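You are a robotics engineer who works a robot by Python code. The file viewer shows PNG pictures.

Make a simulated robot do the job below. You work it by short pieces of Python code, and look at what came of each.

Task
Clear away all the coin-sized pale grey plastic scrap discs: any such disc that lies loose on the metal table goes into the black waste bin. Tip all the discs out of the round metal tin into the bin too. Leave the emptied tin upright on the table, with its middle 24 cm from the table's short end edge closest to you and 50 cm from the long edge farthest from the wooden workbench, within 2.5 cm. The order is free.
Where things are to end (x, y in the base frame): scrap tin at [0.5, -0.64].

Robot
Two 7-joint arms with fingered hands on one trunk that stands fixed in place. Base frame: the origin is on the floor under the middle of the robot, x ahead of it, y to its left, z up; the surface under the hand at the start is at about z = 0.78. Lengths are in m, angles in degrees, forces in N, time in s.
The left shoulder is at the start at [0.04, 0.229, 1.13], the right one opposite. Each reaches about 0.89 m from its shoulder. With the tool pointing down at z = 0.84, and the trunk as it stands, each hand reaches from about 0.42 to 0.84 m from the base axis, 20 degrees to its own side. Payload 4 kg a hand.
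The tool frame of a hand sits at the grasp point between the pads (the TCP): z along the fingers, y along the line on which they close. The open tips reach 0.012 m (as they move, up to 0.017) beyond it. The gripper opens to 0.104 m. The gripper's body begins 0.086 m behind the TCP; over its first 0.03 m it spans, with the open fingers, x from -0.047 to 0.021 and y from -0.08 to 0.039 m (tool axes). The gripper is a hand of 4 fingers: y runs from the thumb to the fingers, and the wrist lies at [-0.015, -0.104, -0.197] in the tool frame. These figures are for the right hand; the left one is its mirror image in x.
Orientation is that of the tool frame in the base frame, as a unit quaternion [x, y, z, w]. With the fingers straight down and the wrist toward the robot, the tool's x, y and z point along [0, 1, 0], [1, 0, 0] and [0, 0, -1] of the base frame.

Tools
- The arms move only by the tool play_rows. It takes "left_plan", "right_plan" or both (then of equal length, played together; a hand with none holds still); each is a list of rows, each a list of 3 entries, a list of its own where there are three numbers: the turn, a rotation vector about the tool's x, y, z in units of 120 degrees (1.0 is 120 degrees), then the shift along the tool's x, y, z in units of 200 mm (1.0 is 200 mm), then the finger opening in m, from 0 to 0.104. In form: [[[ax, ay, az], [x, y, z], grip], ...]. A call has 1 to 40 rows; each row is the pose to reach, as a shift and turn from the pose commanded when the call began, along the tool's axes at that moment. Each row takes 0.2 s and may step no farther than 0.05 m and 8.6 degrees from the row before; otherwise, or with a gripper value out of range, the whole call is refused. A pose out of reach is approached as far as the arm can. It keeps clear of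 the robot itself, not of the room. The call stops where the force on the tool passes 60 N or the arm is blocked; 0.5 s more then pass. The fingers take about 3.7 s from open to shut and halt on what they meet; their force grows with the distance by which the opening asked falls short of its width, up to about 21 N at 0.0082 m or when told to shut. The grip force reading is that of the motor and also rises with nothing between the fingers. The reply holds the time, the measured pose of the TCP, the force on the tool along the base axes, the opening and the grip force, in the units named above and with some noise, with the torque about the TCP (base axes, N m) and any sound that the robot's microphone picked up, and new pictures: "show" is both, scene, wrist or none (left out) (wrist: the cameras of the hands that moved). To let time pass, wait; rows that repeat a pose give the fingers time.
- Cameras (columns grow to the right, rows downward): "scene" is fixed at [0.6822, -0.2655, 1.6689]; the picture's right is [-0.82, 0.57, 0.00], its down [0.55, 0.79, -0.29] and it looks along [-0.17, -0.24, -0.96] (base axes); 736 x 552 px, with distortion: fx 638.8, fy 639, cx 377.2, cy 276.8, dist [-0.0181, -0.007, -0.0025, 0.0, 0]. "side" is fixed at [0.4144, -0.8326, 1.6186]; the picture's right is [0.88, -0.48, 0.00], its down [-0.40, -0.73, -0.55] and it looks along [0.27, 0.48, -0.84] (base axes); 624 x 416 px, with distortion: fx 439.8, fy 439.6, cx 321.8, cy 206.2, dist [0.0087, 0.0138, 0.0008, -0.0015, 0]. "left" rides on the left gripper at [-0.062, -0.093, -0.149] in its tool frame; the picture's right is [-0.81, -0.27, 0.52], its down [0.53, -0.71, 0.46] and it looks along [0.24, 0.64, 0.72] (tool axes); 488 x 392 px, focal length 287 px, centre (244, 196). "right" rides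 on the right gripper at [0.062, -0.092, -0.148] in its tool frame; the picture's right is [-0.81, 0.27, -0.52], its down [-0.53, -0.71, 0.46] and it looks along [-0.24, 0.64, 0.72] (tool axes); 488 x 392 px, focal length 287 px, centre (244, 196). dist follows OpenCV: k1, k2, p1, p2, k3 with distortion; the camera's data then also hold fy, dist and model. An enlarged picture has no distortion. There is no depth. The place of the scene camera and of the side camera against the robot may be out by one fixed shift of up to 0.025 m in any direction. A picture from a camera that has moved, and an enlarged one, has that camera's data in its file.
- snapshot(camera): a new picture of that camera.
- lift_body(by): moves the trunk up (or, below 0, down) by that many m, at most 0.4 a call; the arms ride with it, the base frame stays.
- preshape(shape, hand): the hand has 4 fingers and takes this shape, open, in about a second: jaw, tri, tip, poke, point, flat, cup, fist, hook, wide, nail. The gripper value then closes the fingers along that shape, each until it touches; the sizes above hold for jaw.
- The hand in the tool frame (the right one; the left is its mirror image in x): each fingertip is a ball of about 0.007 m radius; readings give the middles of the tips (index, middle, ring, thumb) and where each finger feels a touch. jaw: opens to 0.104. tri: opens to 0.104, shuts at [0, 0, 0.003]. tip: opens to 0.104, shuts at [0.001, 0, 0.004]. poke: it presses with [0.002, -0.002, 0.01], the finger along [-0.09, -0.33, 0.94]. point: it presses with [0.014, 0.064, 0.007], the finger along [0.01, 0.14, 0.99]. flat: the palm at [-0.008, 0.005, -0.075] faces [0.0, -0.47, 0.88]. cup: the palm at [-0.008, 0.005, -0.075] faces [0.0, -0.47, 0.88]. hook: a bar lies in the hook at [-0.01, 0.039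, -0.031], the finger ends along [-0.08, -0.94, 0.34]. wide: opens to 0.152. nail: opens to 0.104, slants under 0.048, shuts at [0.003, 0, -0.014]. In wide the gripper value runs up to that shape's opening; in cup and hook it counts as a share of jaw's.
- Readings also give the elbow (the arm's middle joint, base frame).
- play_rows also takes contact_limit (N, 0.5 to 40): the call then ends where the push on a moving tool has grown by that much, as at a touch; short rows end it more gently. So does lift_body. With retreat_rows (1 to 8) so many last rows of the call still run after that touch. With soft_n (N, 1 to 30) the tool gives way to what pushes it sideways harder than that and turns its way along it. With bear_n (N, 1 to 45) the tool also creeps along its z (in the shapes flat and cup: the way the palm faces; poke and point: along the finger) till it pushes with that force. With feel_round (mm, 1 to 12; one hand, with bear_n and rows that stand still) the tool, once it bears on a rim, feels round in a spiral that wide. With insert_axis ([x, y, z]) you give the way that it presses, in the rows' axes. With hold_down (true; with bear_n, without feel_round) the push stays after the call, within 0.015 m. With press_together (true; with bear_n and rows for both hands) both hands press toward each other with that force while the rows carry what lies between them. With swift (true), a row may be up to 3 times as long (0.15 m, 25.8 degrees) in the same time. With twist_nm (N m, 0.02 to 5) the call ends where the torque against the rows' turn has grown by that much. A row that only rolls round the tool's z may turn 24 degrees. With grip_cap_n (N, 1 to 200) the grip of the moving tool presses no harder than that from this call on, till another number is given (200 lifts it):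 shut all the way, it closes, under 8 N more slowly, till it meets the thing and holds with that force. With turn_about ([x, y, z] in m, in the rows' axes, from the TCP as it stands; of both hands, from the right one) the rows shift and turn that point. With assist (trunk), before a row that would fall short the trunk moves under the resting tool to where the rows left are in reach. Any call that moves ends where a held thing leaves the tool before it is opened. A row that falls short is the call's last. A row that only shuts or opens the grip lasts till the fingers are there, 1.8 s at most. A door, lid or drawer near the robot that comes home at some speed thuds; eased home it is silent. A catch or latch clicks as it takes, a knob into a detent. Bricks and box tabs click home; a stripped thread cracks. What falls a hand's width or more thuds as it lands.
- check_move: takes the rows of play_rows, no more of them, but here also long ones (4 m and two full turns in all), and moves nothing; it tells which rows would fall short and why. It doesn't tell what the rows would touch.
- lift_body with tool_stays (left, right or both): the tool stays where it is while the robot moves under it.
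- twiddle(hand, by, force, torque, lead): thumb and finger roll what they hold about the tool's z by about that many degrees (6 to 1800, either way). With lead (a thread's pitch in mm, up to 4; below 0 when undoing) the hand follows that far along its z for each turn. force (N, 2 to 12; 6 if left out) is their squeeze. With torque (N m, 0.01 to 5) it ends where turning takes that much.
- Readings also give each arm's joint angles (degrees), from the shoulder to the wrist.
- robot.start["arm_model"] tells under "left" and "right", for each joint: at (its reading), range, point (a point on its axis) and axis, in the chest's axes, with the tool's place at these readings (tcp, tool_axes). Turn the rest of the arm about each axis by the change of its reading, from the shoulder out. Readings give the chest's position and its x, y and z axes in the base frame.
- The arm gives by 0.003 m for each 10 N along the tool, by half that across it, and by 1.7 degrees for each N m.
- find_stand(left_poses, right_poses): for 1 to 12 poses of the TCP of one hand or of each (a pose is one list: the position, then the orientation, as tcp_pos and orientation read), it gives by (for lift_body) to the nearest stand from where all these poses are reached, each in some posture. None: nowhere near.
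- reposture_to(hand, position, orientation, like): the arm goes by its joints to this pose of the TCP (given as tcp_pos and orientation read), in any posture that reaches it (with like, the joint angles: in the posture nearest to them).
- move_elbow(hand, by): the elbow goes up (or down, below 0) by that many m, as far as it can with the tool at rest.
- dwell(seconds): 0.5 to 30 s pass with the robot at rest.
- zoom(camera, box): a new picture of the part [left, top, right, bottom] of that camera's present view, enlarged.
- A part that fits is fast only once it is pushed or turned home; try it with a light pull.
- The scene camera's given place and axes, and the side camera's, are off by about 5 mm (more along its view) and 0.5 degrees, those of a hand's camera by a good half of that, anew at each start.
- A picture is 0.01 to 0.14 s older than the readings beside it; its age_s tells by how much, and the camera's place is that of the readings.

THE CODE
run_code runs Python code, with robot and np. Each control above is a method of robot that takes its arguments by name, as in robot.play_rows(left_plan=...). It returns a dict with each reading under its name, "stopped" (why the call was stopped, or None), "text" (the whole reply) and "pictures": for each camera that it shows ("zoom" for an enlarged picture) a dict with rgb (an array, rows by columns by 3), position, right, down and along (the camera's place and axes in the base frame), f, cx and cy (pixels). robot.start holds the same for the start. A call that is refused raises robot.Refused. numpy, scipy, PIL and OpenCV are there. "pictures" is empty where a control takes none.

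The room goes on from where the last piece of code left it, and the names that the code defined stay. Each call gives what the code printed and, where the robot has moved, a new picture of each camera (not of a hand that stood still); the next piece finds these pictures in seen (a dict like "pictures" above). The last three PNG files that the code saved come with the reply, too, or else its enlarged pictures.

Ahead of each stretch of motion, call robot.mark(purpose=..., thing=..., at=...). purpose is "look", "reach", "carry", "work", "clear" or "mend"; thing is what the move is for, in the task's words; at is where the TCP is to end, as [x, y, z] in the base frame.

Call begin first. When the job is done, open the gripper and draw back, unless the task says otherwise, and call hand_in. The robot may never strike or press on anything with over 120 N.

Request:
begin()

```text
The code runs in /workdir/runs/start0.
time: 0.0
left_tcp_pos: [0.4458, -0.0841, 1.1159]
left_orientation: [0.707, 0.707, 0.0, -0.001]
left_wrist_force: [0.2, -0.3, -0.4]
left_torque: [-0.02, -0.01, 0.04]
left_opening: 0.1036
left_grasp_force: 0.1
left_shape: jaw
left_fingertips: [[-0.0061, 0.0581, 0.0032], [0.0109, 0.0589, 0.0043], [0.0274, 0.06, 0.0005], [-0.0001, -0.0589, 0.0025]]
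left_joint angles: [121.8, 8.1, -88.2, 104.6, -95.5, 92.5, -83.7]
left_elbow: [0.333, 0.2474, 1.3148]
right_tcp_pos: [0.4346, -0.4504, 1.1165]
right_orientation: [0.705, 0.709, -0.001, 0.002]
right_wrist_force: [1.6, -0.3, -0.4]
right_torque: [-0.01, 0.04, 0.0]
right_opening: 0.1037
right_grasp_force: 0.1
right_shape: jaw
right_fingertips: [[0.0059, 0.058, 0.0031], [-0.0113, 0.0592, 0.0046], [-0.0278, 0.0591, -0.0002], [0.0005, -0.059, 0.0017]]
right_joint angles: [24.2, 95.7, 6.3, 114.6, 92.0, -81.0, 25.1]
right_elbow: [0.0522, -0.5709, 1.1742]
trunk travel left (down, up): [-0.336, 0.171]
chest position: [0.0148, -0.0, 1.1294]
chest axes: [[0.9999, -0.0002, -0.0134], [0.0002, 1.0, 0.0], [0.0134, 0.0, 0.9999]]
at 0 s; pictures: scene, right, left, side
```

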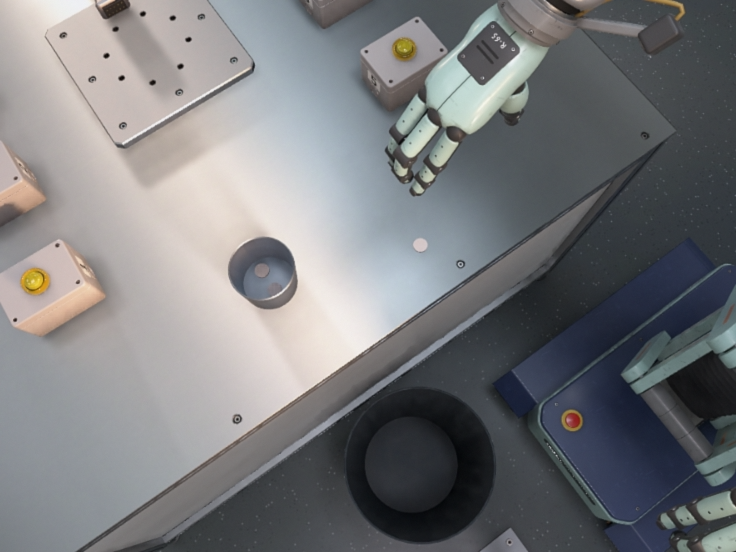

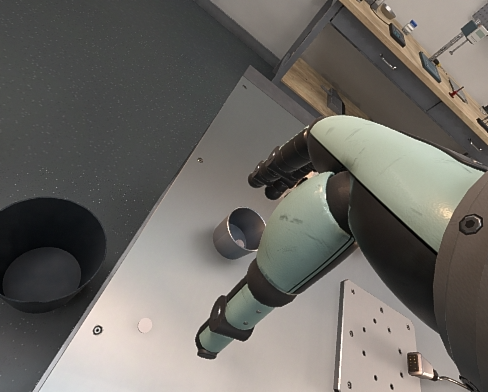

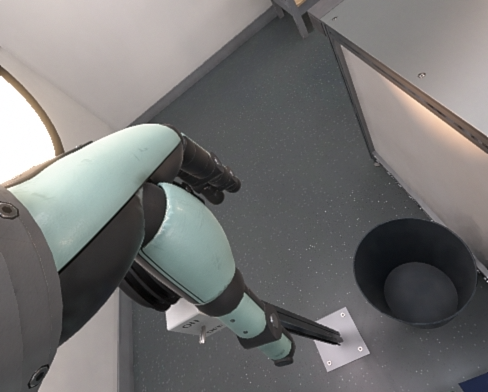

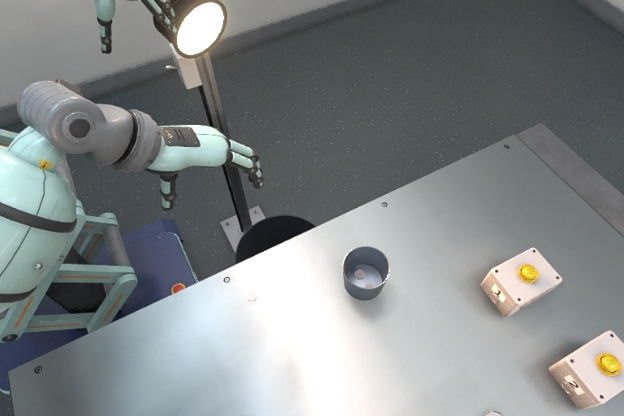

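```python
import numpy as np, cv2
from PIL import Image
S=robot.start
print(S.keys())
for k,p in S['pictures'].items():
    print(k,{kk:(v if kk!='rgb' else v.shape) for kk,v in p.items()})
print(S['arm_model'])
z=robot.zoom(camera='scene',box=[200,150,500,375])
print({kk:(v if kk!='rgb' else v.shape) for kk,v in z['pictures']['zoom'].items()})
z2=robot.zoom(camera='side',box=[180,220,450,400])
```

```text
dict_keys(['stopped', 'text', 'time', 'left_tcp_pos', 'left_orientation', 'left_wrist_force', 'left_torque', 'left_opening', 'left_grasp_force', 'left_shape', 'left_fingertips', 'left_joint angles', 'left_elbow', 'right_tcp_pos', 'right_orientation', 'right_wrist_force', 'right_torque', 'right_opening', 'right_grasp_force', 'right_shape', 'right_fingertips', 'right_joint angles', 'right_elbow', 'trunk travel left (down, up)', 'chest position', 'chest axes', 'pictures', 'arm_model'])
scene {'position': array([ 0.6822, -0.2655,  1.6689]), 'right': array([-0.8212,  0.5706,  0.    ]), 'down': array([ 0.5461,  0.7859, -0.2902]), 'along': array([-0.1656, -0.2383, -0.957 ]), 'f': 638.8, 'cx': 377.2, 'cy': 276.8, 'fy': 639.0, 'dist': array([-0.0181, -0.007 , -0.0025,  0.    ,  0.    ]), 'model': 'radial', 'age_s': 0.019, 'rgb': (552, 736, 3)}
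right {'position': array([ 0.3445, -0.3875,  1.2666]), 'right': array([ 0.2786, -0.8076,  0.5197]), 'down': array([-0.7106, -0.5374, -0.4541]), 'along': array([ 0.646 , -0.2428, -0.7236]), 'f': 287.4, 'cx': 244.0, 'cy': 196.0, 'age_s': 0.034, 'rgb': (392, 488, 3)}
left {'position': array([ 0.3531, -0.1479,  1.2648]), 'right': array([-0.2744, -0.8103, -0.5179]), 'down': array([-0.7131,  0.5328, -0.4557]), 'along': array([ 0.6451,  0.2443, -0.724 ]), 'f': 287.4, 'cx': 244.0, 'cy': 196.0, 'age_s': 0.028, 'rgb': (392, 488, 3)}
side {'position': array([ 0.4144, -0.8326,  1.6186]), 'right': array([ 0.8756, -0.4831,  0.    ]), 'down': array([-0.4035, -0.7313, -0.5499]), 'along': array([ 0.2656,  0.4815, -0.8352]), 'f': 439.8, 'cx': 321.8, 'cy': 206.2, 'fy': 439.6, 'dist': array([ 0.0087,  0.0138,  0.0008, -0.0015,  0.    ]), 'model': 'radial', 'age_s': 0.038, 'rgb': (416, 624, 3)}
{'left': {'at': [121.75, 8.06, -88.21, 104.62, -95.55, 92.49, -83.66], 'range': [[-66.0, 170.0], [-23.0, 147.0], [-147.0, 147.0], [2.0, 144.0], [-164.0, 164.0], [-115.0, 115.0], [-172.0, 172.0]], 'point': [[0.0248, 0.158, 0.0007], [0.0248, 0.2289, 0.0007], [0.1111, 0.2434, 0.0557], [0.3156, 0.2472, 0.1872], [0.3295, 0.1435, 0.2], [0.3054, -0.0696, 0.1923], [0.3397, -0.0695, 0.1493]], 'axis': [[0.0, -1.0, 0.0], [-0.5376, 0.0, 0.8432], [-0.8349, -0.1403, -0.5323], [0.541, -0.0309, -0.8404], [0.1125, 0.993, 0.0359], [0.7772, -0.1105, 0.6194], [-0.6234, -0.0013, 0.7819]], 'slides': [False, False, False, False, False, False, False], 'tcp': [0.4152, -0.0843, -0.0021], 'tool_axes': [[-0.0008, 1.0, 0.001], [0.9996, 0.0008, 0.0273], [0.0273, 0.001, -0.9996]]}, 'right': {'at': [24.18, 95.74, 6.33, 114.58, 92.03, -81.03, 25.06], 'range': [[-66.0, 170.0], [-23.0, 147.0], [-147.0, 147.0], [2.0, 144.0], [-164.0, 164.0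], [-115.0, 115.0], [-172.0, 172.0]], 'point': [[0.0248, -0.1579, 0.0007], [0.0248, -0.2289, 0.0007], [0.0205, -0.3317, 0.0101], [0.0363, -0.5713, 0.0478], [0.1262, -0.5559, 0.1006], [0.2967, -0.4649, 0.1937], [0.331, -0.465, 0.1507]], 'axis': [[0.0, -1.0, 0.0], [-0.9067, 0.0, -0.4218], [-0.0422, -0.995, 0.0907], [-0.5171, 0.0995, 0.8501], [0.7949, 0.424, 0.434], [0.3354, -0.9031, 0.2681], [0.6234, -0.0006, -0.7819]], 'slides': [False, False, False, False, False, False, False], 'tcp': [0.4065, -0.4503, -0.0006], 'tool_axes': [[-0.0046, 1.0, -0.0044], [0.9996, 0.0047, 0.0273], [0.0273, -0.0043, -0.9996]]}}
{'position': array([ 0.6822, -0.2655,  1.6689]), 'right': array([-0.8212,  0.5706,  0.    ]), 'down': array([ 0.5461,  0.7859, -0.2902]), 'along': array([-0.1656, -0.2383, -0.957 ]), 'f': 1560.2, 'cx': 434.6, 'cy': 309.4, 'age_s': 0.019, 'rgb': (550, 736, 3)}
at 0 s; pictures: 002_zoom.png, 003_zoom.png
```

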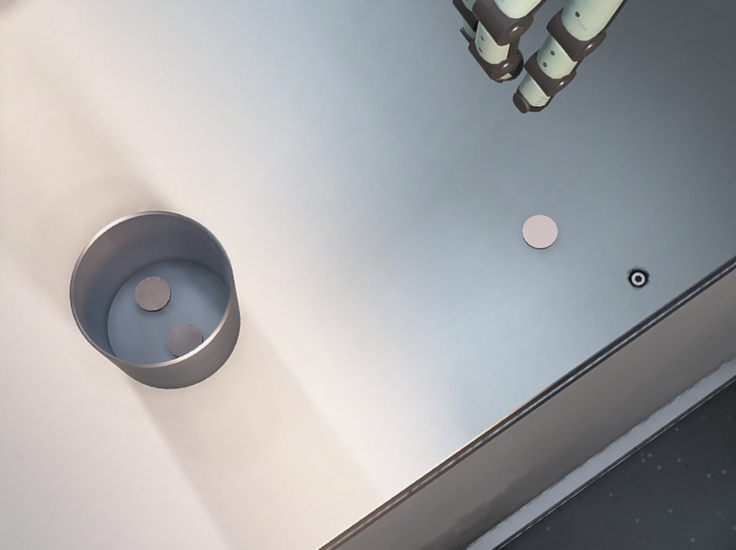

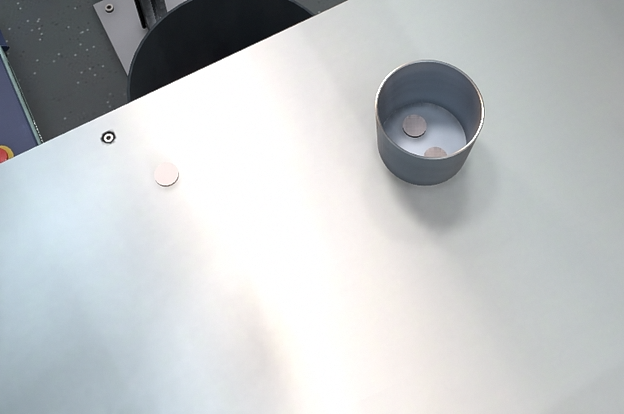

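```python
from scipy.spatial.transform import Rotation as R, Slerp
def ray(p,u,v):
    if 'dist' in p:
        K=np.array([[p['f'],0,p['cx']],[0,p['fy'],p['cy']],[0,0,1]])
        x,y=cv2.undistortPoints(np.array([[[u,v]]],float),K,np.array(p['dist']))[0,0]
    else:
        x=(u-p['cx'])/p['f'];y=(v-p['cy'])/p['f']
    d=p['right']*x+p['down']*y+p['along']
    return np.array(p['position']),d/np.linalg.norm(d)
def onz(p,u,v,z):
    o,d=ray(p,u,v);return o+d*(z-o[2])/d[2]
def proj(p,X):
    X=np.atleast_2d(X)-p['position']
    c=np.stack([X@p['right'],X@p['down'],X@p['along']],1)
    x=c[:,0]/c[:,2];y=c[:,1]/c[:,2]
    if 'dist' in p:
        k1,k2,p1,p2,k3=p['dist'];r2=x*x+y*y
        q=1+k1*r2+k2*r2**2+k3*r2**3
        x,y=x*q+2*p1*x*y+p2*(r2+2*x*x),y*q+p1*(r2+2*y*y)+2*p2*x*y
    uv=np.stack([p['f']*x+p['cx'],p.get('fy',p['f'])*y+p['cy']],1)
    uv[c[:,2]<=0.01]=-1e4
    return uv
def tri(obs):
    A=np.zeros((3,3));b=np.zeros(3)
    rs=[ray(*o) for o in obs]
    for o,d in rs:
        M=np.eye(3)-np.outer(d,d);A+=M;b+=M@o
    X=np.linalg.solve(A,b)
    return X,[np.linalg.norm(np.cross(X-o,d)) for o,d in rs]
def ortho(p,z,x0,x1,y0,y1,res=0.002):
    xs=np.arange(x0,x1,res);ys=np.arange(y1,y0,-res)
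    XX,YY=np.meshgrid(xs,ys)
    uv=proj(p,np.stack([XX.ravel(),YY.ravel(),np.full(XX.size,z)],1)).reshape(*XX.shape,2).astype(np.float32)
    return cv2.remap(np.ascontiguousarray(p['rgb']),uv[...,0],uv[...,1],cv2.INTER_LINEAR)
P=S['pictures'];zs=z['pictures']['zoom'];zd=z2['pictures']['zoom']
np.set_printoptions(precision=4,suppress=True)
print('disc',tri([(zs,540,231),(zd,166,174)]), tri([(zs,540,231),(P['right'],145,325)]),tri([(zd,166,174),(P['right'],145,325)]))
print('screw',tri([(zs,638,279),(zd,108,137)]),tri([(zs,638,279),(P['right'],97.5,330)]),tri([(zd,108,137),(P['right'],97.5,330)]))
print('screw2',tri([(P['scene'],237,419),(P['side'],384,204)]),tri([(P['scene'],237,419),(P['right'],200,160)]),tri([(P['right'],200,160),(P['left'],422,75)]))
print('disc in',tri([(zs,152,293),(zd,414,125)]))
for k,uv in [(zs,(540,231)),(zd,(166,174)),(P['right'],(145,325))]: print(onz(k,*uv,0.78))
ims=[ortho(P[k],0.78,0.1,1.6,-1.3,0.1,0.0025) for k in ['scene','side','right','left']]
Image.fromarray(np.vstack([np.hstack(ims[:2]),np.hstack(ims[2:])])).save('o.png')
```

```text
disc (array([ 0.454 , -0.4831,  0.8094]), [np.float64(0.0016344112029718161), np.float64(0.0016344112029718352)]) (array([ 0.4473, -0.4845,  0.7801]), [np.float64(0.006475988253952998), np.float64(0.006475988253952966)]) (array([ 0.4489, -0.4752,  0.7895]), [np.float64(0.0047877501372666), np.float64(0.004787750137266586)])
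screw (array([ 0.424 , -0.4272,  0.8074]), [np.float64(0.0016999375605187678), np.float64(0.00169993756051895)]) (array([ 0.4162, -0.4267,  0.7805]), [np.float64(0.006312925037665549), np.float64(0.006312925037665788)]) (array([ 0.4179, -0.4189,  0.7897]), [np.float64(0.004920933020789073), np.float64(0.004920933020788969)])
screw2 (array([ 0.798 , -0.4247,  0.8038]), [np.float64(0.00038372491912924933), np.float64(0.00038372491912919376)]) (array([ 0.8014, -0.4258,  0.7756]), [np.float64(0.004272984695790728), np.float64(0.004272984695790674)]) (array([ 0.7933, -0.4211,  0.7818]), [np.float64(0.0007632348581198712), np.float64(0.0007632348581197479)])
disc in (array([ 0.6551, -0.5623,  0.8492]), [np.float64(0.008546882579529028), np.float64(0.008546882579528842)])
[ 0.4478 -0.4912  0.78  ]
[ 0.4539 -0.4696  0.78  ]
[ 0.4461 -0.478   0.78  ]
at 0 s; pictures: o.png
```

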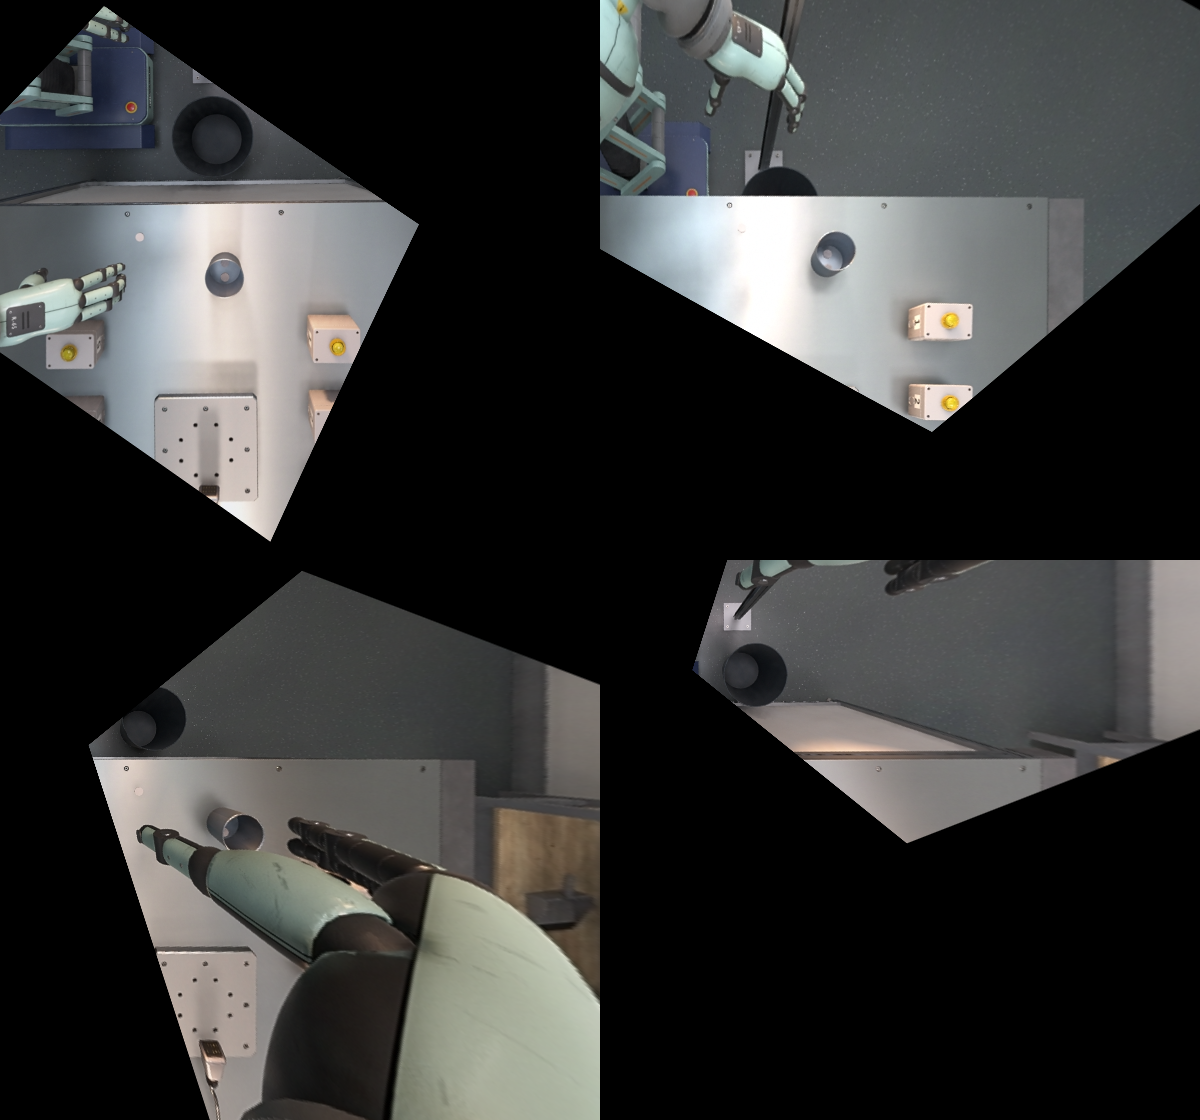

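```python
def zm(cam,box): return robot.zoom(camera=cam,box=box)['pictures']['zoom']
Z={}
boxes=[[0,0,245,184],[245,0,490,184],[470,0,715,184],[0,184,245,368],[245,184,490,368],[0,368,245,552]]
for i,b in enumerate(boxes): Z[i]=zm('scene',b)
def fit(a,w=736,h=552): return cv2.resize(a,(w,h))
Image.fromarray(np.hstack([fit(Z[0]['rgb']),fit(Z[1]['rgb'])])).save('a.png')
Image.fromarray(np.hstack([fit(Z[3]['rgb']),fit(Z[4]['rgb'])])).save('b.png')
Image.fromarray(np.hstack([fit(Z[5]['rgb']),fit(Z[2]['rgb'])])).save('c.png')
```

```text
at 0 s; pictures: a.png, b.png, c.png
```

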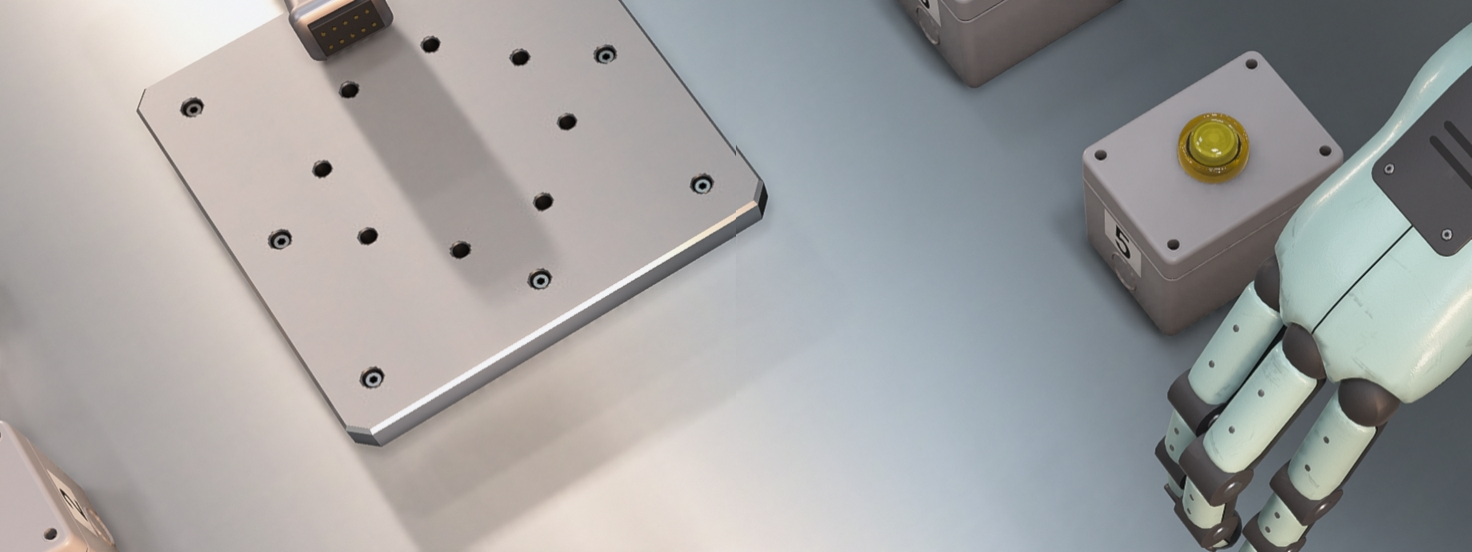

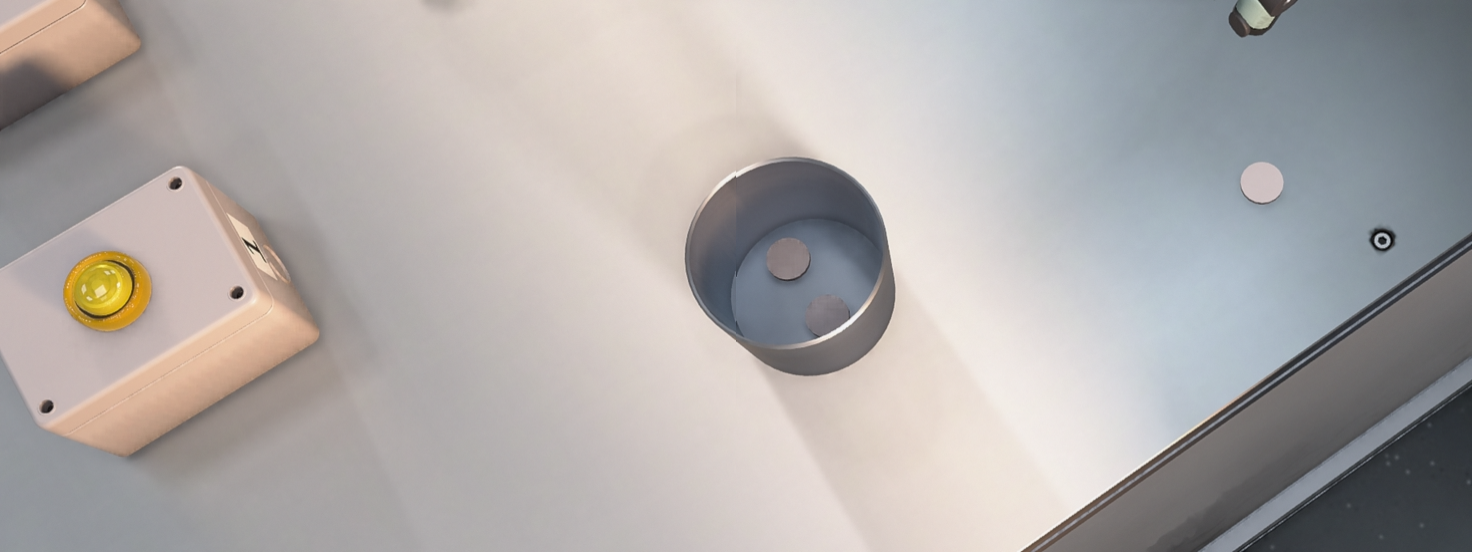

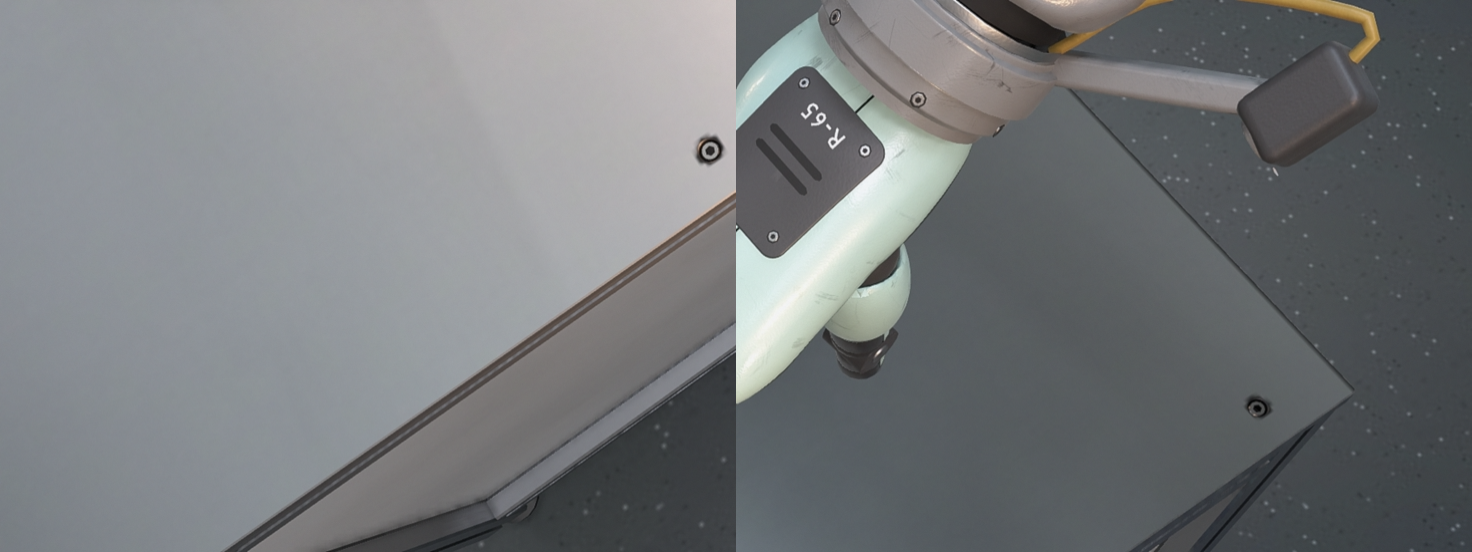

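```python
Zd={}
boxes=[[0,270,219,416],[200,270,419,416],[405,270,624,416],[405,120,624,266],[200,150,419,296],[100,0,400,200]]
for i,b in enumerate(boxes): Zd[i]=zm('side',b)
f2=lambda a:fit(a,750,500)
Image.fromarray(np.hstack([f2(Zd[0]['rgb']),f2(Zd[1]['rgb'])])).save('a.png')
Image.fromarray(np.hstack([f2(Zd[2]['rgb']),f2(Zd[3]['rgb'])])).save('b.png')
Image.fromarray(np.hstack([f2(Zd[4]['rgb']),f2(Zd[5]['rgb'])])).save('c.png')
```

```text
at 0 s; pictures: a.png, b.png, c.png
```

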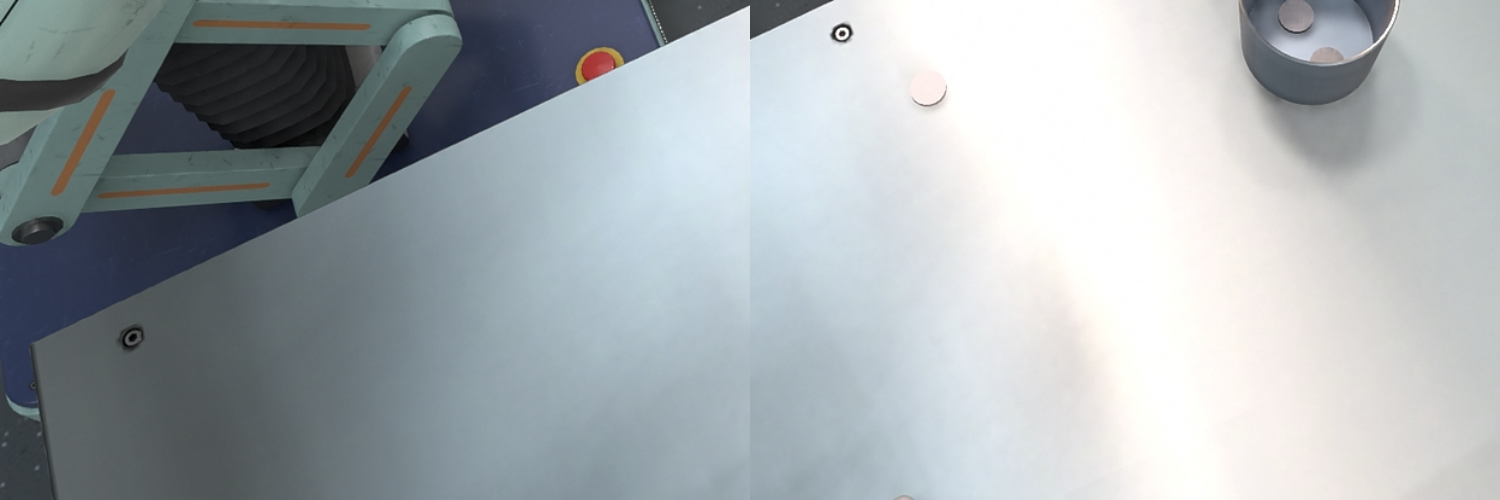

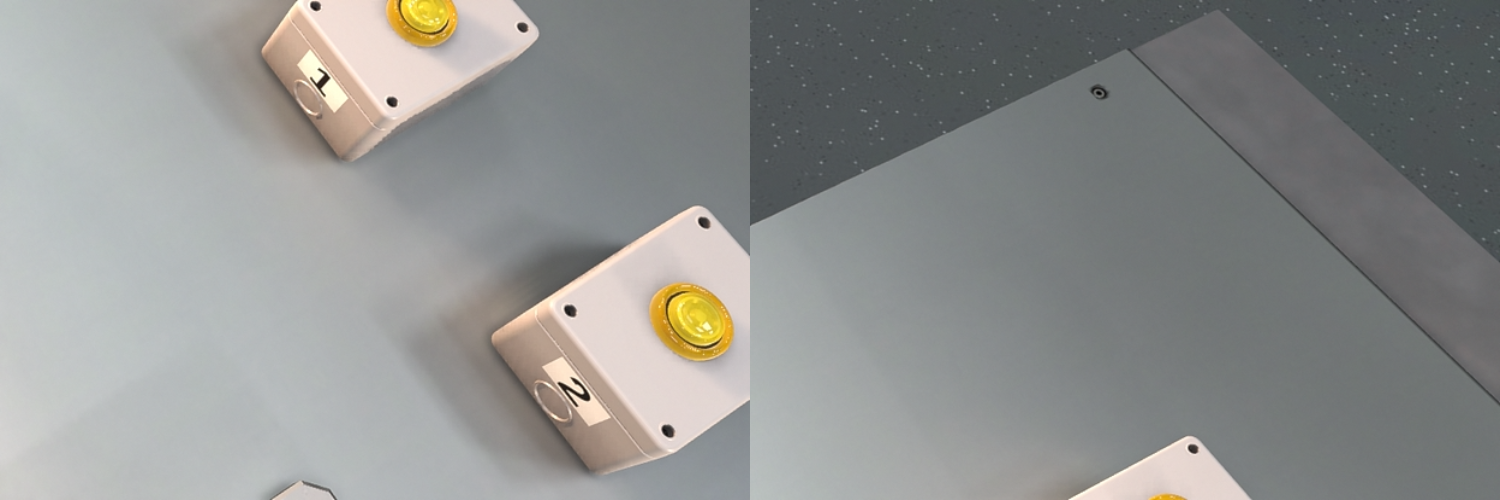

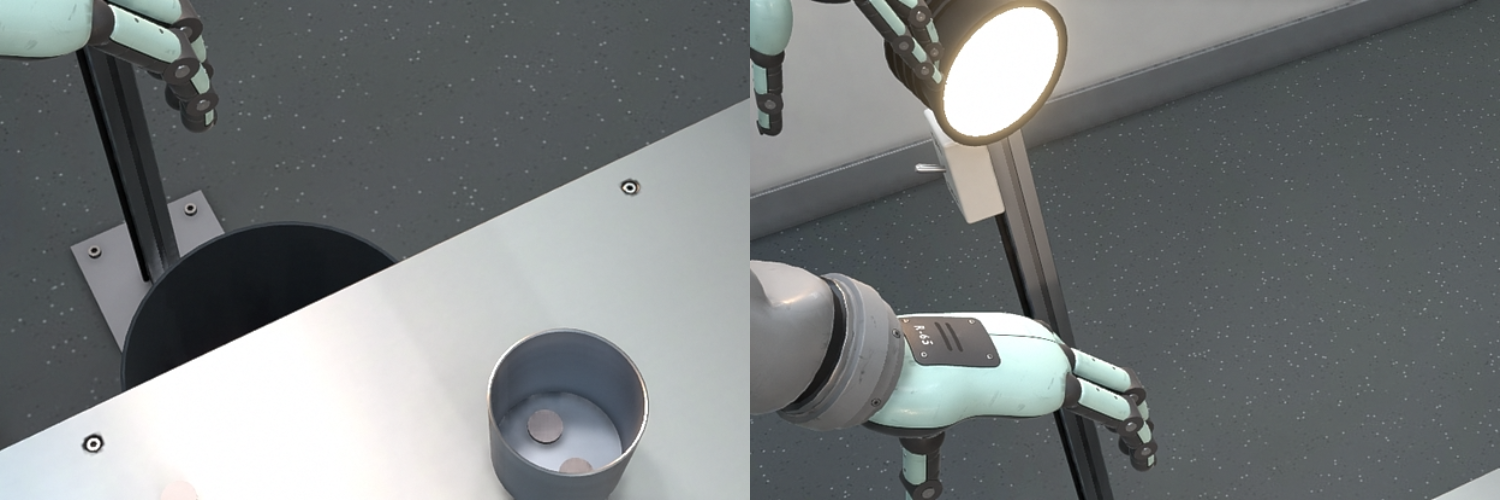

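```python
for zz in [0.78,0.81,0.86,0.89]: print(onz(P['side'],244.7,415,zz))
print('box5 corner',onz(P['scene'],389,89,0.86))
a=zm('side',[215,376,275,416])
b=zm('right',[0,190,251,392])
c=zm('right',[180,170,304,270])
Image.fromarray(a['rgb']).save('a.png')
Image.fromarray(np.hstack([fit(b['rgb'],732,588),fit(c['rgb'],732,588)])).save('b.png')
d=zm('left',[330,200,488,340]);e=zm('right',[280,230,488,392])
Image.fromarray(np.hstack([fit(d['rgb'],732,588),fit(e['rgb'],732,588)])).save('c.png')
print(proj(P['scene'],onz(P['side'],244.7,415,0.80)+[0,-0.01,-0.02]))
```

```text
[ 0.355  -0.6642  0.78  ]
[ 0.3571 -0.6702  0.81  ]
[ 0.3606 -0.6802  0.86  ]
[ 0.3627 -0.6863  0.89  ]
box5 corner [ 0.3656 -0.691   0.86  ]
[[397.6405 121.0364]]
at 0 s; pictures: a.png, b.png, c.png
```

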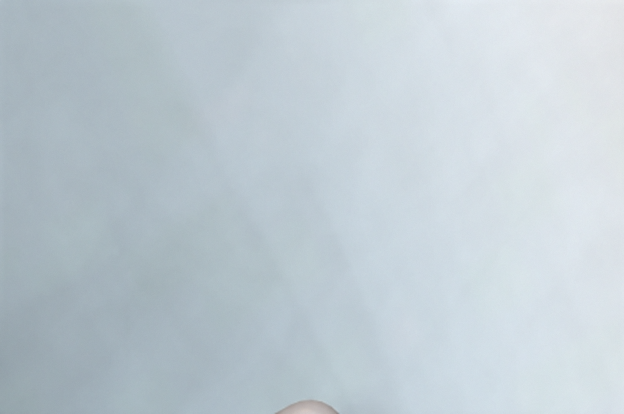

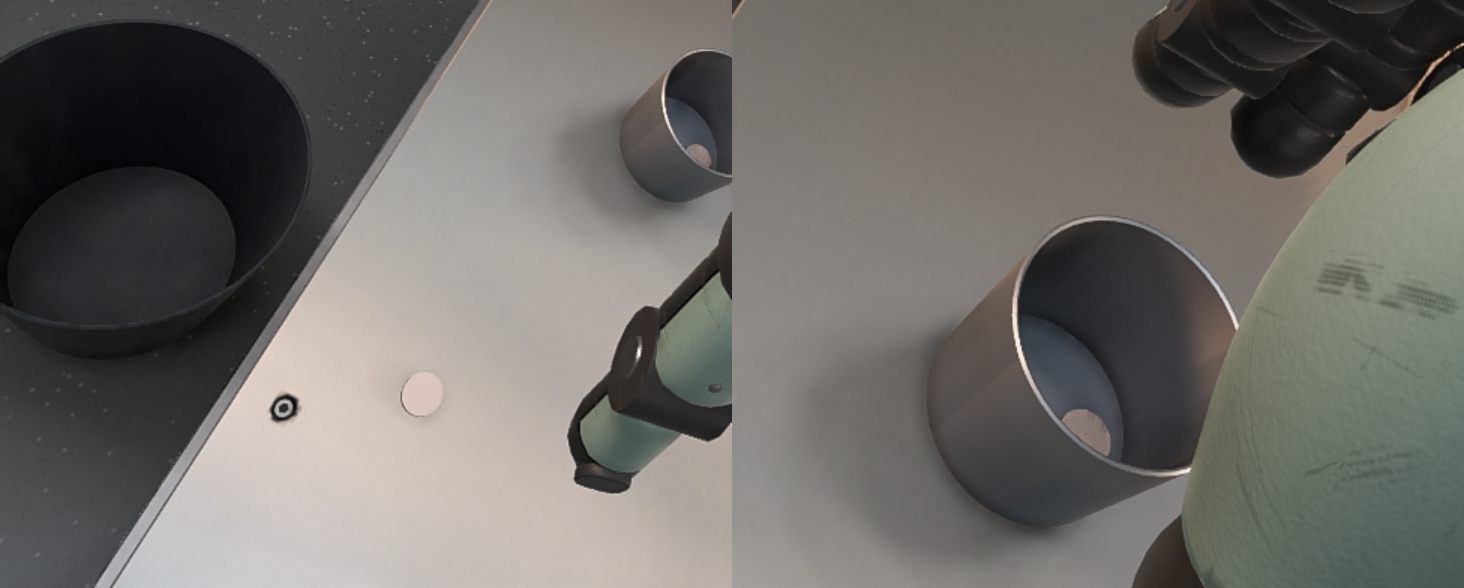

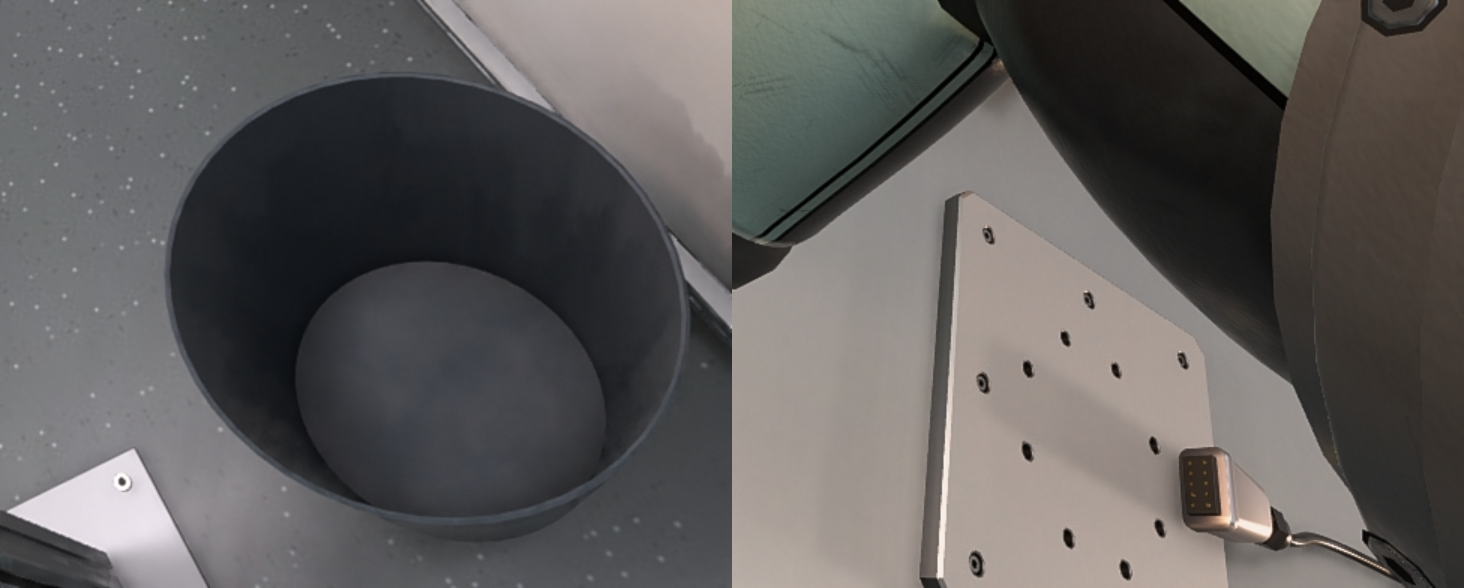

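```python
from scipy.optimize import least_squares
def sc(p,u,v,w,h): return (p,(u+.5)*p['rgb'].shape[1]/w-.5,(v+.5)*p['rgb'].shape[0]/h-.5)
s_=lambda i,u,v:('scene',)+sc(Z[i],u,v,736,552)
d_=lambda i,u,v:('side',)+sc(Zd[i],u,v,750,500)
rb=lambda u,v:('right',)+sc(b,u,v,732,588)
rc=lambda u,v:('right',)+sc(c,u,v,732,588)
re_=lambda u,v:('right',)+sc(e,u,v,732,588)
ld=lambda u,v:('left',)+sc(d,u,v,732,588)
pts={
'disc':[s_(4,1262-736,183),d_(1,928-750,87.5),rb(422.5,394)],
's1':[s_(4,1382-736,240),d_(1,842-750,33),rb(284,408)],
's2':[s_(5,709,151),d_(4,630,187),('right',P['right'],200,160),('left',P['left'],422,75)],
's0':[s_(2,1258-736,408),d_(0,132,337)],
's3':[d_(3,1099-750,92),('right',P['right'],245,86),('left',P['left'],335,18)],
'p1':[s_(0,372,378),re_(989-732,235)],
'p2':[s_(0,540,280),re_(983-732,382)],
'p3':[s_(0,702,185),re_(977-732,564)],
'p4':[s_(0,280,240),re_(1089-732,299)],
'p5':[s_(0,192,107),re_(1183-732,360)],
'f1':[('scene',P['scene'],509.5,542.5),ld(122,482)],
}
cams=['scene','side','right','left']
def corr(p,x6):
    q=dict(p);Rm=R.from_rotvec(x6[3:]).as_matrix()
    q['position']=np.array(p['position'])+x6[:3]
    for k in ['right','down','along']: q[k]=Rm@p[k]
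    return q
names=list(pts)
X0=np.array([tri([o[1:] for o in pts[n]])[0] for n in names])
def unpack(x):
    sh=x[:3];C={}
    for i,cn in enumerate(cams):
        v=x[3+6*i:9+6*i].copy()
        if i<2: v[:3]+=sh
        C[cn]=v
    return C,x[27],x[28:].reshape(-1,3)
def res(x):
    C,zt,X=unpack(x);r=list(x[:3]/0.014)
    for i,cn in enumerate(cams):
        k=1 if i<2 else 0.55
        r+=list(x[3+6*i:6+6*i]/(0.004*k))+list(x[6+6*i:9+6*i]/(np.radians(0.35)*k))
    for n,Xi in zip(names,X):
        for cn,p,u,v in pts[n]:
            r+=list((proj(corr(p,C[cn]),Xi)[0]-[u,v])/0.8)
        if n[0]=='s': r.append((Xi[2]-zt)/0.0005)
        if n=='disc': r.append((Xi[2]-zt-0.003)/0.001)
        if n[0]=='p': r.append((Xi[2]-X[names.index('p1')][2])/0.0005)
        if n=='f1': r.append((Xi[2]-0.012)/0.006)
    r.append((zt-0.78)/0.005)
    return np.array(r)
sol=least_squares(res,np.r_[np.zeros(27),0.78,X0.ravel()],x_scale=0.005)
C,zt,X=unpack(sol.x);print(sol.cost,zt,sol.x[:3])
for k in C: print(k,C[k][:3],np.degrees(C[k][3:]))
for n,Xi in zip(names,X): print(n,Xi)
def circ(obs,x0):
    def f(x):
        r=[]
        for cn,p,u,v in obs:
            Q=onz(corr(p,C[cn]),u,v,x[2]);r.append(np.hypot(*(Q[:2]-x[:2]))-x[3])
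        return r
    s=least_squares(f,x0);return s.x,np.abs(s.fun).max()
tinrim=[('scene',zs,u,v) for u,v in [(70,290),(150,211),(233,285),(155,367),(95,235),(210,340),(205,230),(92,343)]]+[d_(4,u,v) for u,v in [(488,400),(567,328),(649,402),(570,478)]]+[rc(u-732,v) for u,v in [(1013,310),(1100,215),(1160,476),(1200,265)]]
print('tin rim',circ(tinrim,[0.66,-0.56,0.86,0.04]))
binrim=[ld(u,v) for u,v in [(166,270),(400,72),(689,320),(460,523),(250,449),(600,148)]]+[rb(u,v) for u,v in [(130,19),(311,160),(110,329),(240,282)]]+[d_(4,u,v) for u,v in [(290,221),(122,360),(180,254)]]+[('scene',P['scene'],u,v) for u,v in [(345,463),(420,387),(495,463),(420,542)]]
print('bin rim',circ(binrim,[0.6,-0.2,0.35,0.15]))
binb=[ld(u,v) for u,v in [(296,375),(430,262),(605,420)]]+[rb(u,v) for u,v in [(140,167),(236,240),(8,270)]]+[('scene',P['scene'],u,v) for u,v in [(365,463),(411,417),(457,463),(411,512)]]
print('bin bottom',circ(binb,[0.6,-0.2,0.0,0.12]))
print('lamp head',tri([(corr(P['side'],C['side']),200,28),(corr(P['left'],C['left']),-10,150)]))
print('switch',tri([(corr(P['side'],C['side']),168,67),(corr(P['left'],C['left']),202,340)]))
print('lamp foot',onz(corr(P['left'],C['left']),341,341,0.01))
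print('corner',onz(corr(P['scene'],C['scene']),675,131,zt),onz(corr(P['side'],C['side']),9,370,zt))
cz=corr(zs,C['scene'])
print('disc dia',np.linalg.norm(onz(cz,522.5,231,zt+.003)-onz(cz,557.5,231,zt+.003)))
```

```text
301.90082363411096 0.7389960661086434 [-0.0167 -0.0034  0.0035]
scene [-0.0156  0.0034  0.0129] [ 0.1926 -2.5316 -1.0669]
side [-0.0191 -0.0104 -0.0055] [-1.2547 -1.1328 -1.0431]
right [ 0.007  -0.0034 -0.0085] [-0.2125 -0.1775 -0.5676]
left [-0.0066  0.0035  0.0108] [-0.3587  1.2046  0.9664]
disc [ 0.4595 -0.4897  0.7431]
s1 [ 0.4278 -0.4294  0.7391]
s2 [ 0.832  -0.4359  0.7391]
s0 [ 0.0566 -0.4239  0.7385]
s3 [ 1.2167 -0.4384  0.7385]
p1 [ 0.7293 -0.937   0.7593]
p2 [ 0.6232 -0.933   0.7594]
p3 [ 0.5176 -0.9299  0.7592]
p4 [ 0.7284 -1.0435  0.7593]
p5 [ 0.7272 -1.1509  0.7593]
f1 [0.5985 0.0603 0.0536]
tin rim (array([ 0.6769, -0.577 ,  0.8209,  0.0471]), np.float64(0.0017412952840731022))
bin rim (array([ 0.6333, -0.2169,  0.2632,  0.164 ]), np.float64(0.026960198193791696))
bin bottom (array([ 0.6447, -0.2199, -0.2059,  0.1344]), np.float64(0.032676902130115454))
lamp head (array([ 0.5335, -0.0646,  1.1735]), [np.float64(0.09598108541877075), np.float64(0.09598108541877076)])
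switch (array([0.5297, 0.2226, 0.7682]), [np.float64(0.012327233093409872), np.float64(0.012327233093409919)])
lamp foot [0.5305 0.1184 0.01  ]
corner [ 0.0134 -0.4009  0.739 ] [ 0.0109 -0.3993  0.739 ]
disc dia 0.022073102509996452
at 0 s; pictures: none, as the robot has not moved
```

```python
print(onz(P['scene'],509.5,542.5,0.01),[onz(P['left'],u,v,0.01) for u,v in [(342,315),(360,349),(339,364)]])
print(d['rgb'].shape,e['rgb'].shape,b['rgb'].shape,c['rgb'].shape, d['f'],d['cx'],d['cy'])
pts.pop('f1');names=list(pts)
X0=np.array([tri([o[1:] for o in pts[n]])[0] for n in names])
sol=least_squares(res,np.r_[np.zeros(27),0.78,X0.ravel()],x_scale=0.005)
C,zt,X=unpack(sol.x);print(sol.cost,zt,sol.x[:3])
for k in C: print(k,C[k][:3],np.degrees(C[k][3:]))
for n,Xi in zip(names,X): print(n,Xi,[np.round(proj(corr(p,C[cn]),Xi)[0]-[u,v],1) for cn,p,u,v in pts[n]])
print('tin rim',circ(tinrim,[0.66,-0.56,0.86,0.04]))
print('bin rim',circ(binrim,[0.6,-0.2,0.35,0.15]))
print('bin bottom',circ(binb,[0.6,-0.2,0.0,0.12]))
print('bin rim',circ(binrim[6:],[0.6,-0.2,0.35,0.15]))
print('bin bottom',circ(binb[3:],[0.6,-0.2,0.0,0.12]))
print('corner',onz(corr(P['scene'],C['scene']),675,131,zt),onz(corr(P['side'],C['side']),9,370,zt))
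Image.fromarray(d['rgb']).save('a.png')
Image.fromarray(fit(P['left']['rgb'],976,784)).save('b.png')
```

```text
[0.5162 0.0574 0.01  ] [array([0.6483, 0.0694, 0.01  ]), array([0.5182, 0.0665, 0.01  ]), array([0.5017, 0.1631, 0.01  ])]
(392, 488, 3) (392, 488, 3) (392, 488, 3) (392, 488, 3) 804.7 -195.2 -11.2
3.7462595808378967 0.782535984940698 [-0.007   0.0027 -0.0071]
scene [-0.0066  0.0043 -0.0068] [ 0.2173 -0.0776 -0.5277]
side [-0.0081  0.0013 -0.008 ] [-0.2284 -0.026   0.2633]
right [-0.0003 -0.0001 -0.0006] [-0.0466  0.024   0.0869]
left [0.0004 0.0001 0.0003] [-0.0078 -0.0481  0.0096]
disc [ 0.4443 -0.4775  0.7853] [array([-0.1, -0.1]), array([-0.1, -0.2]), array([-0., -0.])]
s1 [ 0.4134 -0.421   0.7826] [array([0.1, 0.2]), array([0.2, 0. ]), array([0.2, 0.2])]
s2 [ 0.7936 -0.4207  0.7825] [array([-0. , -0.1]), array([-0.2,  0. ]), array([ 0.1, -0.4]), array([-0.1, -0.1])]
s0 [ 0.0543 -0.4212  0.7826] [array([0. , 0.1]), array([0. , 0.2])]
s3 [ 1.1516 -0.421   0.7826] [array([ 0.1, -0. ]), array([-0.5,  0.2]), array([ 0.1, -0. ])]
p1 [ 0.7032 -0.8934  0.795 ] [array([-0. , -0.1]), array([-0.1, -0.1])]
p2 [ 0.6036 -0.8931  0.795 ] [array([-0.1,  0.1]), array([-0. ,  0.2])]
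p3 [ 0.504  -0.8935  0.795 ] [array([-0. , -0.3]), array([-0.4, -0.1])]
p4 [ 0.7033 -0.9932  0.795 ] [array([0., 0.]), array([0.1, 0. ])]
p5 [ 0.7031 -1.0938  0.7949] [array([0.1, 0.1]), array([ 0.4, -0.1])]
tin rim (array([ 0.6535, -0.5576,  0.851 ,  0.0445]), np.float64(0.0014141848693089223))
bin rim (array([ 0.6008, -0.2189,  0.3723,  0.1466]), np.float64(0.0021256545607667154))
bin bottom (array([ 0.6011, -0.2185,  0.0194,  0.114 ]), np.float64(0.0014437760728092802))
bin rim (array([ 0.6005, -0.2197,  0.3742,  0.1461]), np.float64(0.002156869482820706))
bin bottom (array([ 0.6008, -0.2184,  0.0149,  0.1143]), np.float64(0.0006820416730477369))
corner [ 0.0101 -0.4003  0.7825] [ 0.0095 -0.3971  0.7825]
at 0 s; pictures: a.png, b.png
```

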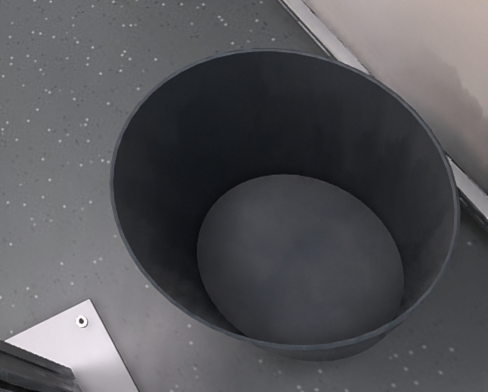

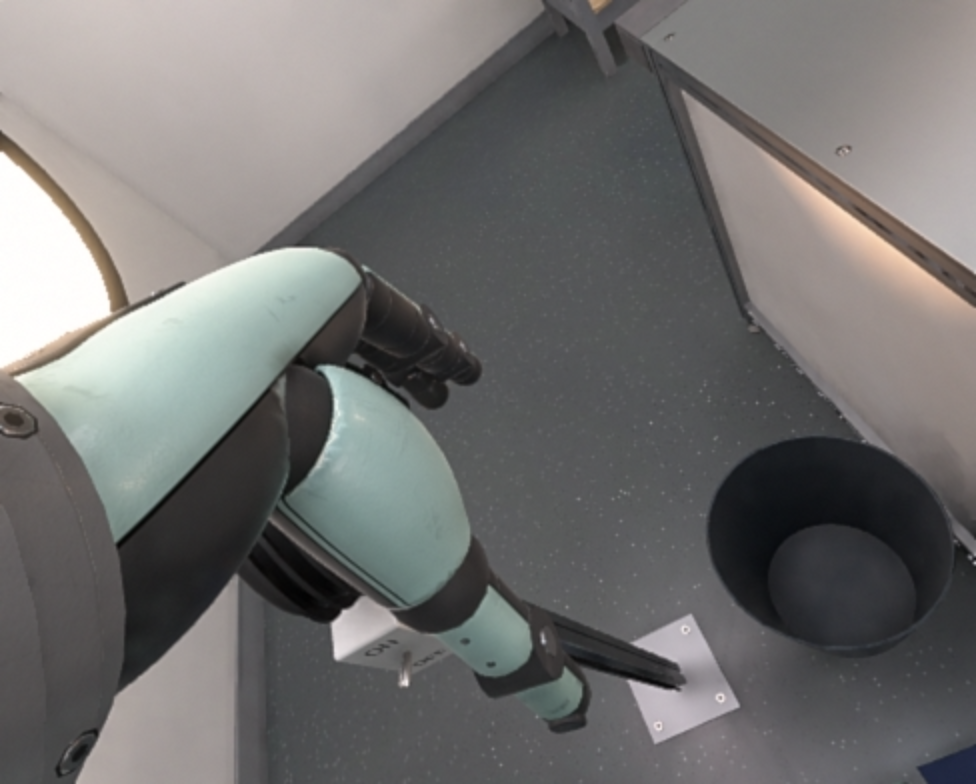

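```python
def enh(a):
    g=a.astype(np.float32);g=cv2.GaussianBlur(g,(0,0),1.2)-cv2.GaussianBlur(g,(0,0),18)
    return np.clip(128+g*9,0,255).astype(np.uint8)
Image.fromarray(np.vstack([np.hstack([fit(enh(Z[0]['rgb'])),fit(enh(Z[1]['rgb']))]),np.hstack([fit(enh(Z[3]['rgb'])),fit(enh(Z[4]['rgb']))])])).save('a.png')
dz1=zm('scene',[390,222,450,267]);dz2=zm('side',[222,276,282,316]);dz3=zm('right',[115,301,175,349])
Image.fromarray(np.hstack([dz1['rgb'][:392],dz2['rgb'][:392],dz3['rgb'][:392]]) if dz3['rgb'].shape[0]>=392 else np.hstack([dz1['rgb'][:380],dz2['rgb'][:380],dz3['rgb'][:380]])).save('b.png')
AM=S['arm_model']['right']
def fk(q,st=S):
    Rm=np.eye(3);t=np.zeros(3);J=[]
    for i in range(7):
        p=np.array(AM['point'][i]);a=np.array(AM['axis'][i]);a=a/np.linalg.norm(a)
        J.append(Rm@p+t)
        Ri=R.from_rotvec(a*np.radians(q[i]-AM['at'][i])).as_matrix()
        t=t+Rm@(p-Ri@p);Rm=Rm@Ri
    Cm=np.array(st['chest axes']).T;cp=np.array(st['chest position'])
    return Cm@(Rm@np.array(AM['tcp'])+t)+cp, R.from_matrix(Cm@Rm@np.array(AM['tool_axes']).T), np.array(J)@Cm.T+cp
p_,r_,J_=fk(S['right_joint angles']);print(p_,r_.as_quat(),J_)
def pose(r): return np.array(r['right_tcp_pos']),R.from_quat(r['right_orientation'])
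def rows(cur,path):
    p0,r0=cur
    return [[(np.degrees((r0.inv()*r).as_rotvec())/120).tolist(),(r0.inv().apply(p-p0)/0.2).tolist(),float(g)] for p,r,g in path]
DOWN=R.from_matrix(np.array([[0,1,0],[1,0,0],[0,0,-1]]).T)
cur=pose(S)
print(robot.check_move(right_plan=rows(cur,[(np.array([0.444,-0.48,0.79]),DOWN,0.031),(np.array([0.52,-0.33,0.85]),DOWN,0.031),(np.array([0.57,-0.22,0.7]),DOWN,0.031),(np.array([0.58,-0.22,0.5]),DOWN,0.031),(np.array([0.58,-0.22,0.45]),DOWN,0.031)]))['text'])
```

```text
[ 0.4213 -0.4502  1.1232] [0.7055 0.7086 0.0038 0.0064] [[ 0.0396 -0.1579  1.1298]
 [ 0.0396 -0.2289  1.1298]
 [ 0.0354 -0.3317  1.1392]
 [ 0.0517 -0.5713  1.1765]
 [ 0.1423 -0.5559  1.2281]
 [ 0.314  -0.4649  1.3189]
 [ 0.3478 -0.465   1.2754]]
every row is in reach
right fingertips at the last pose, as now bent (base frame): [[0.642, -0.214, 0.45], [0.643, -0.231, 0.449], [0.643, -0.248, 0.453], [0.525, -0.22, 0.45]]
at 0 s; pictures: scene, side, a.png, b.png
```

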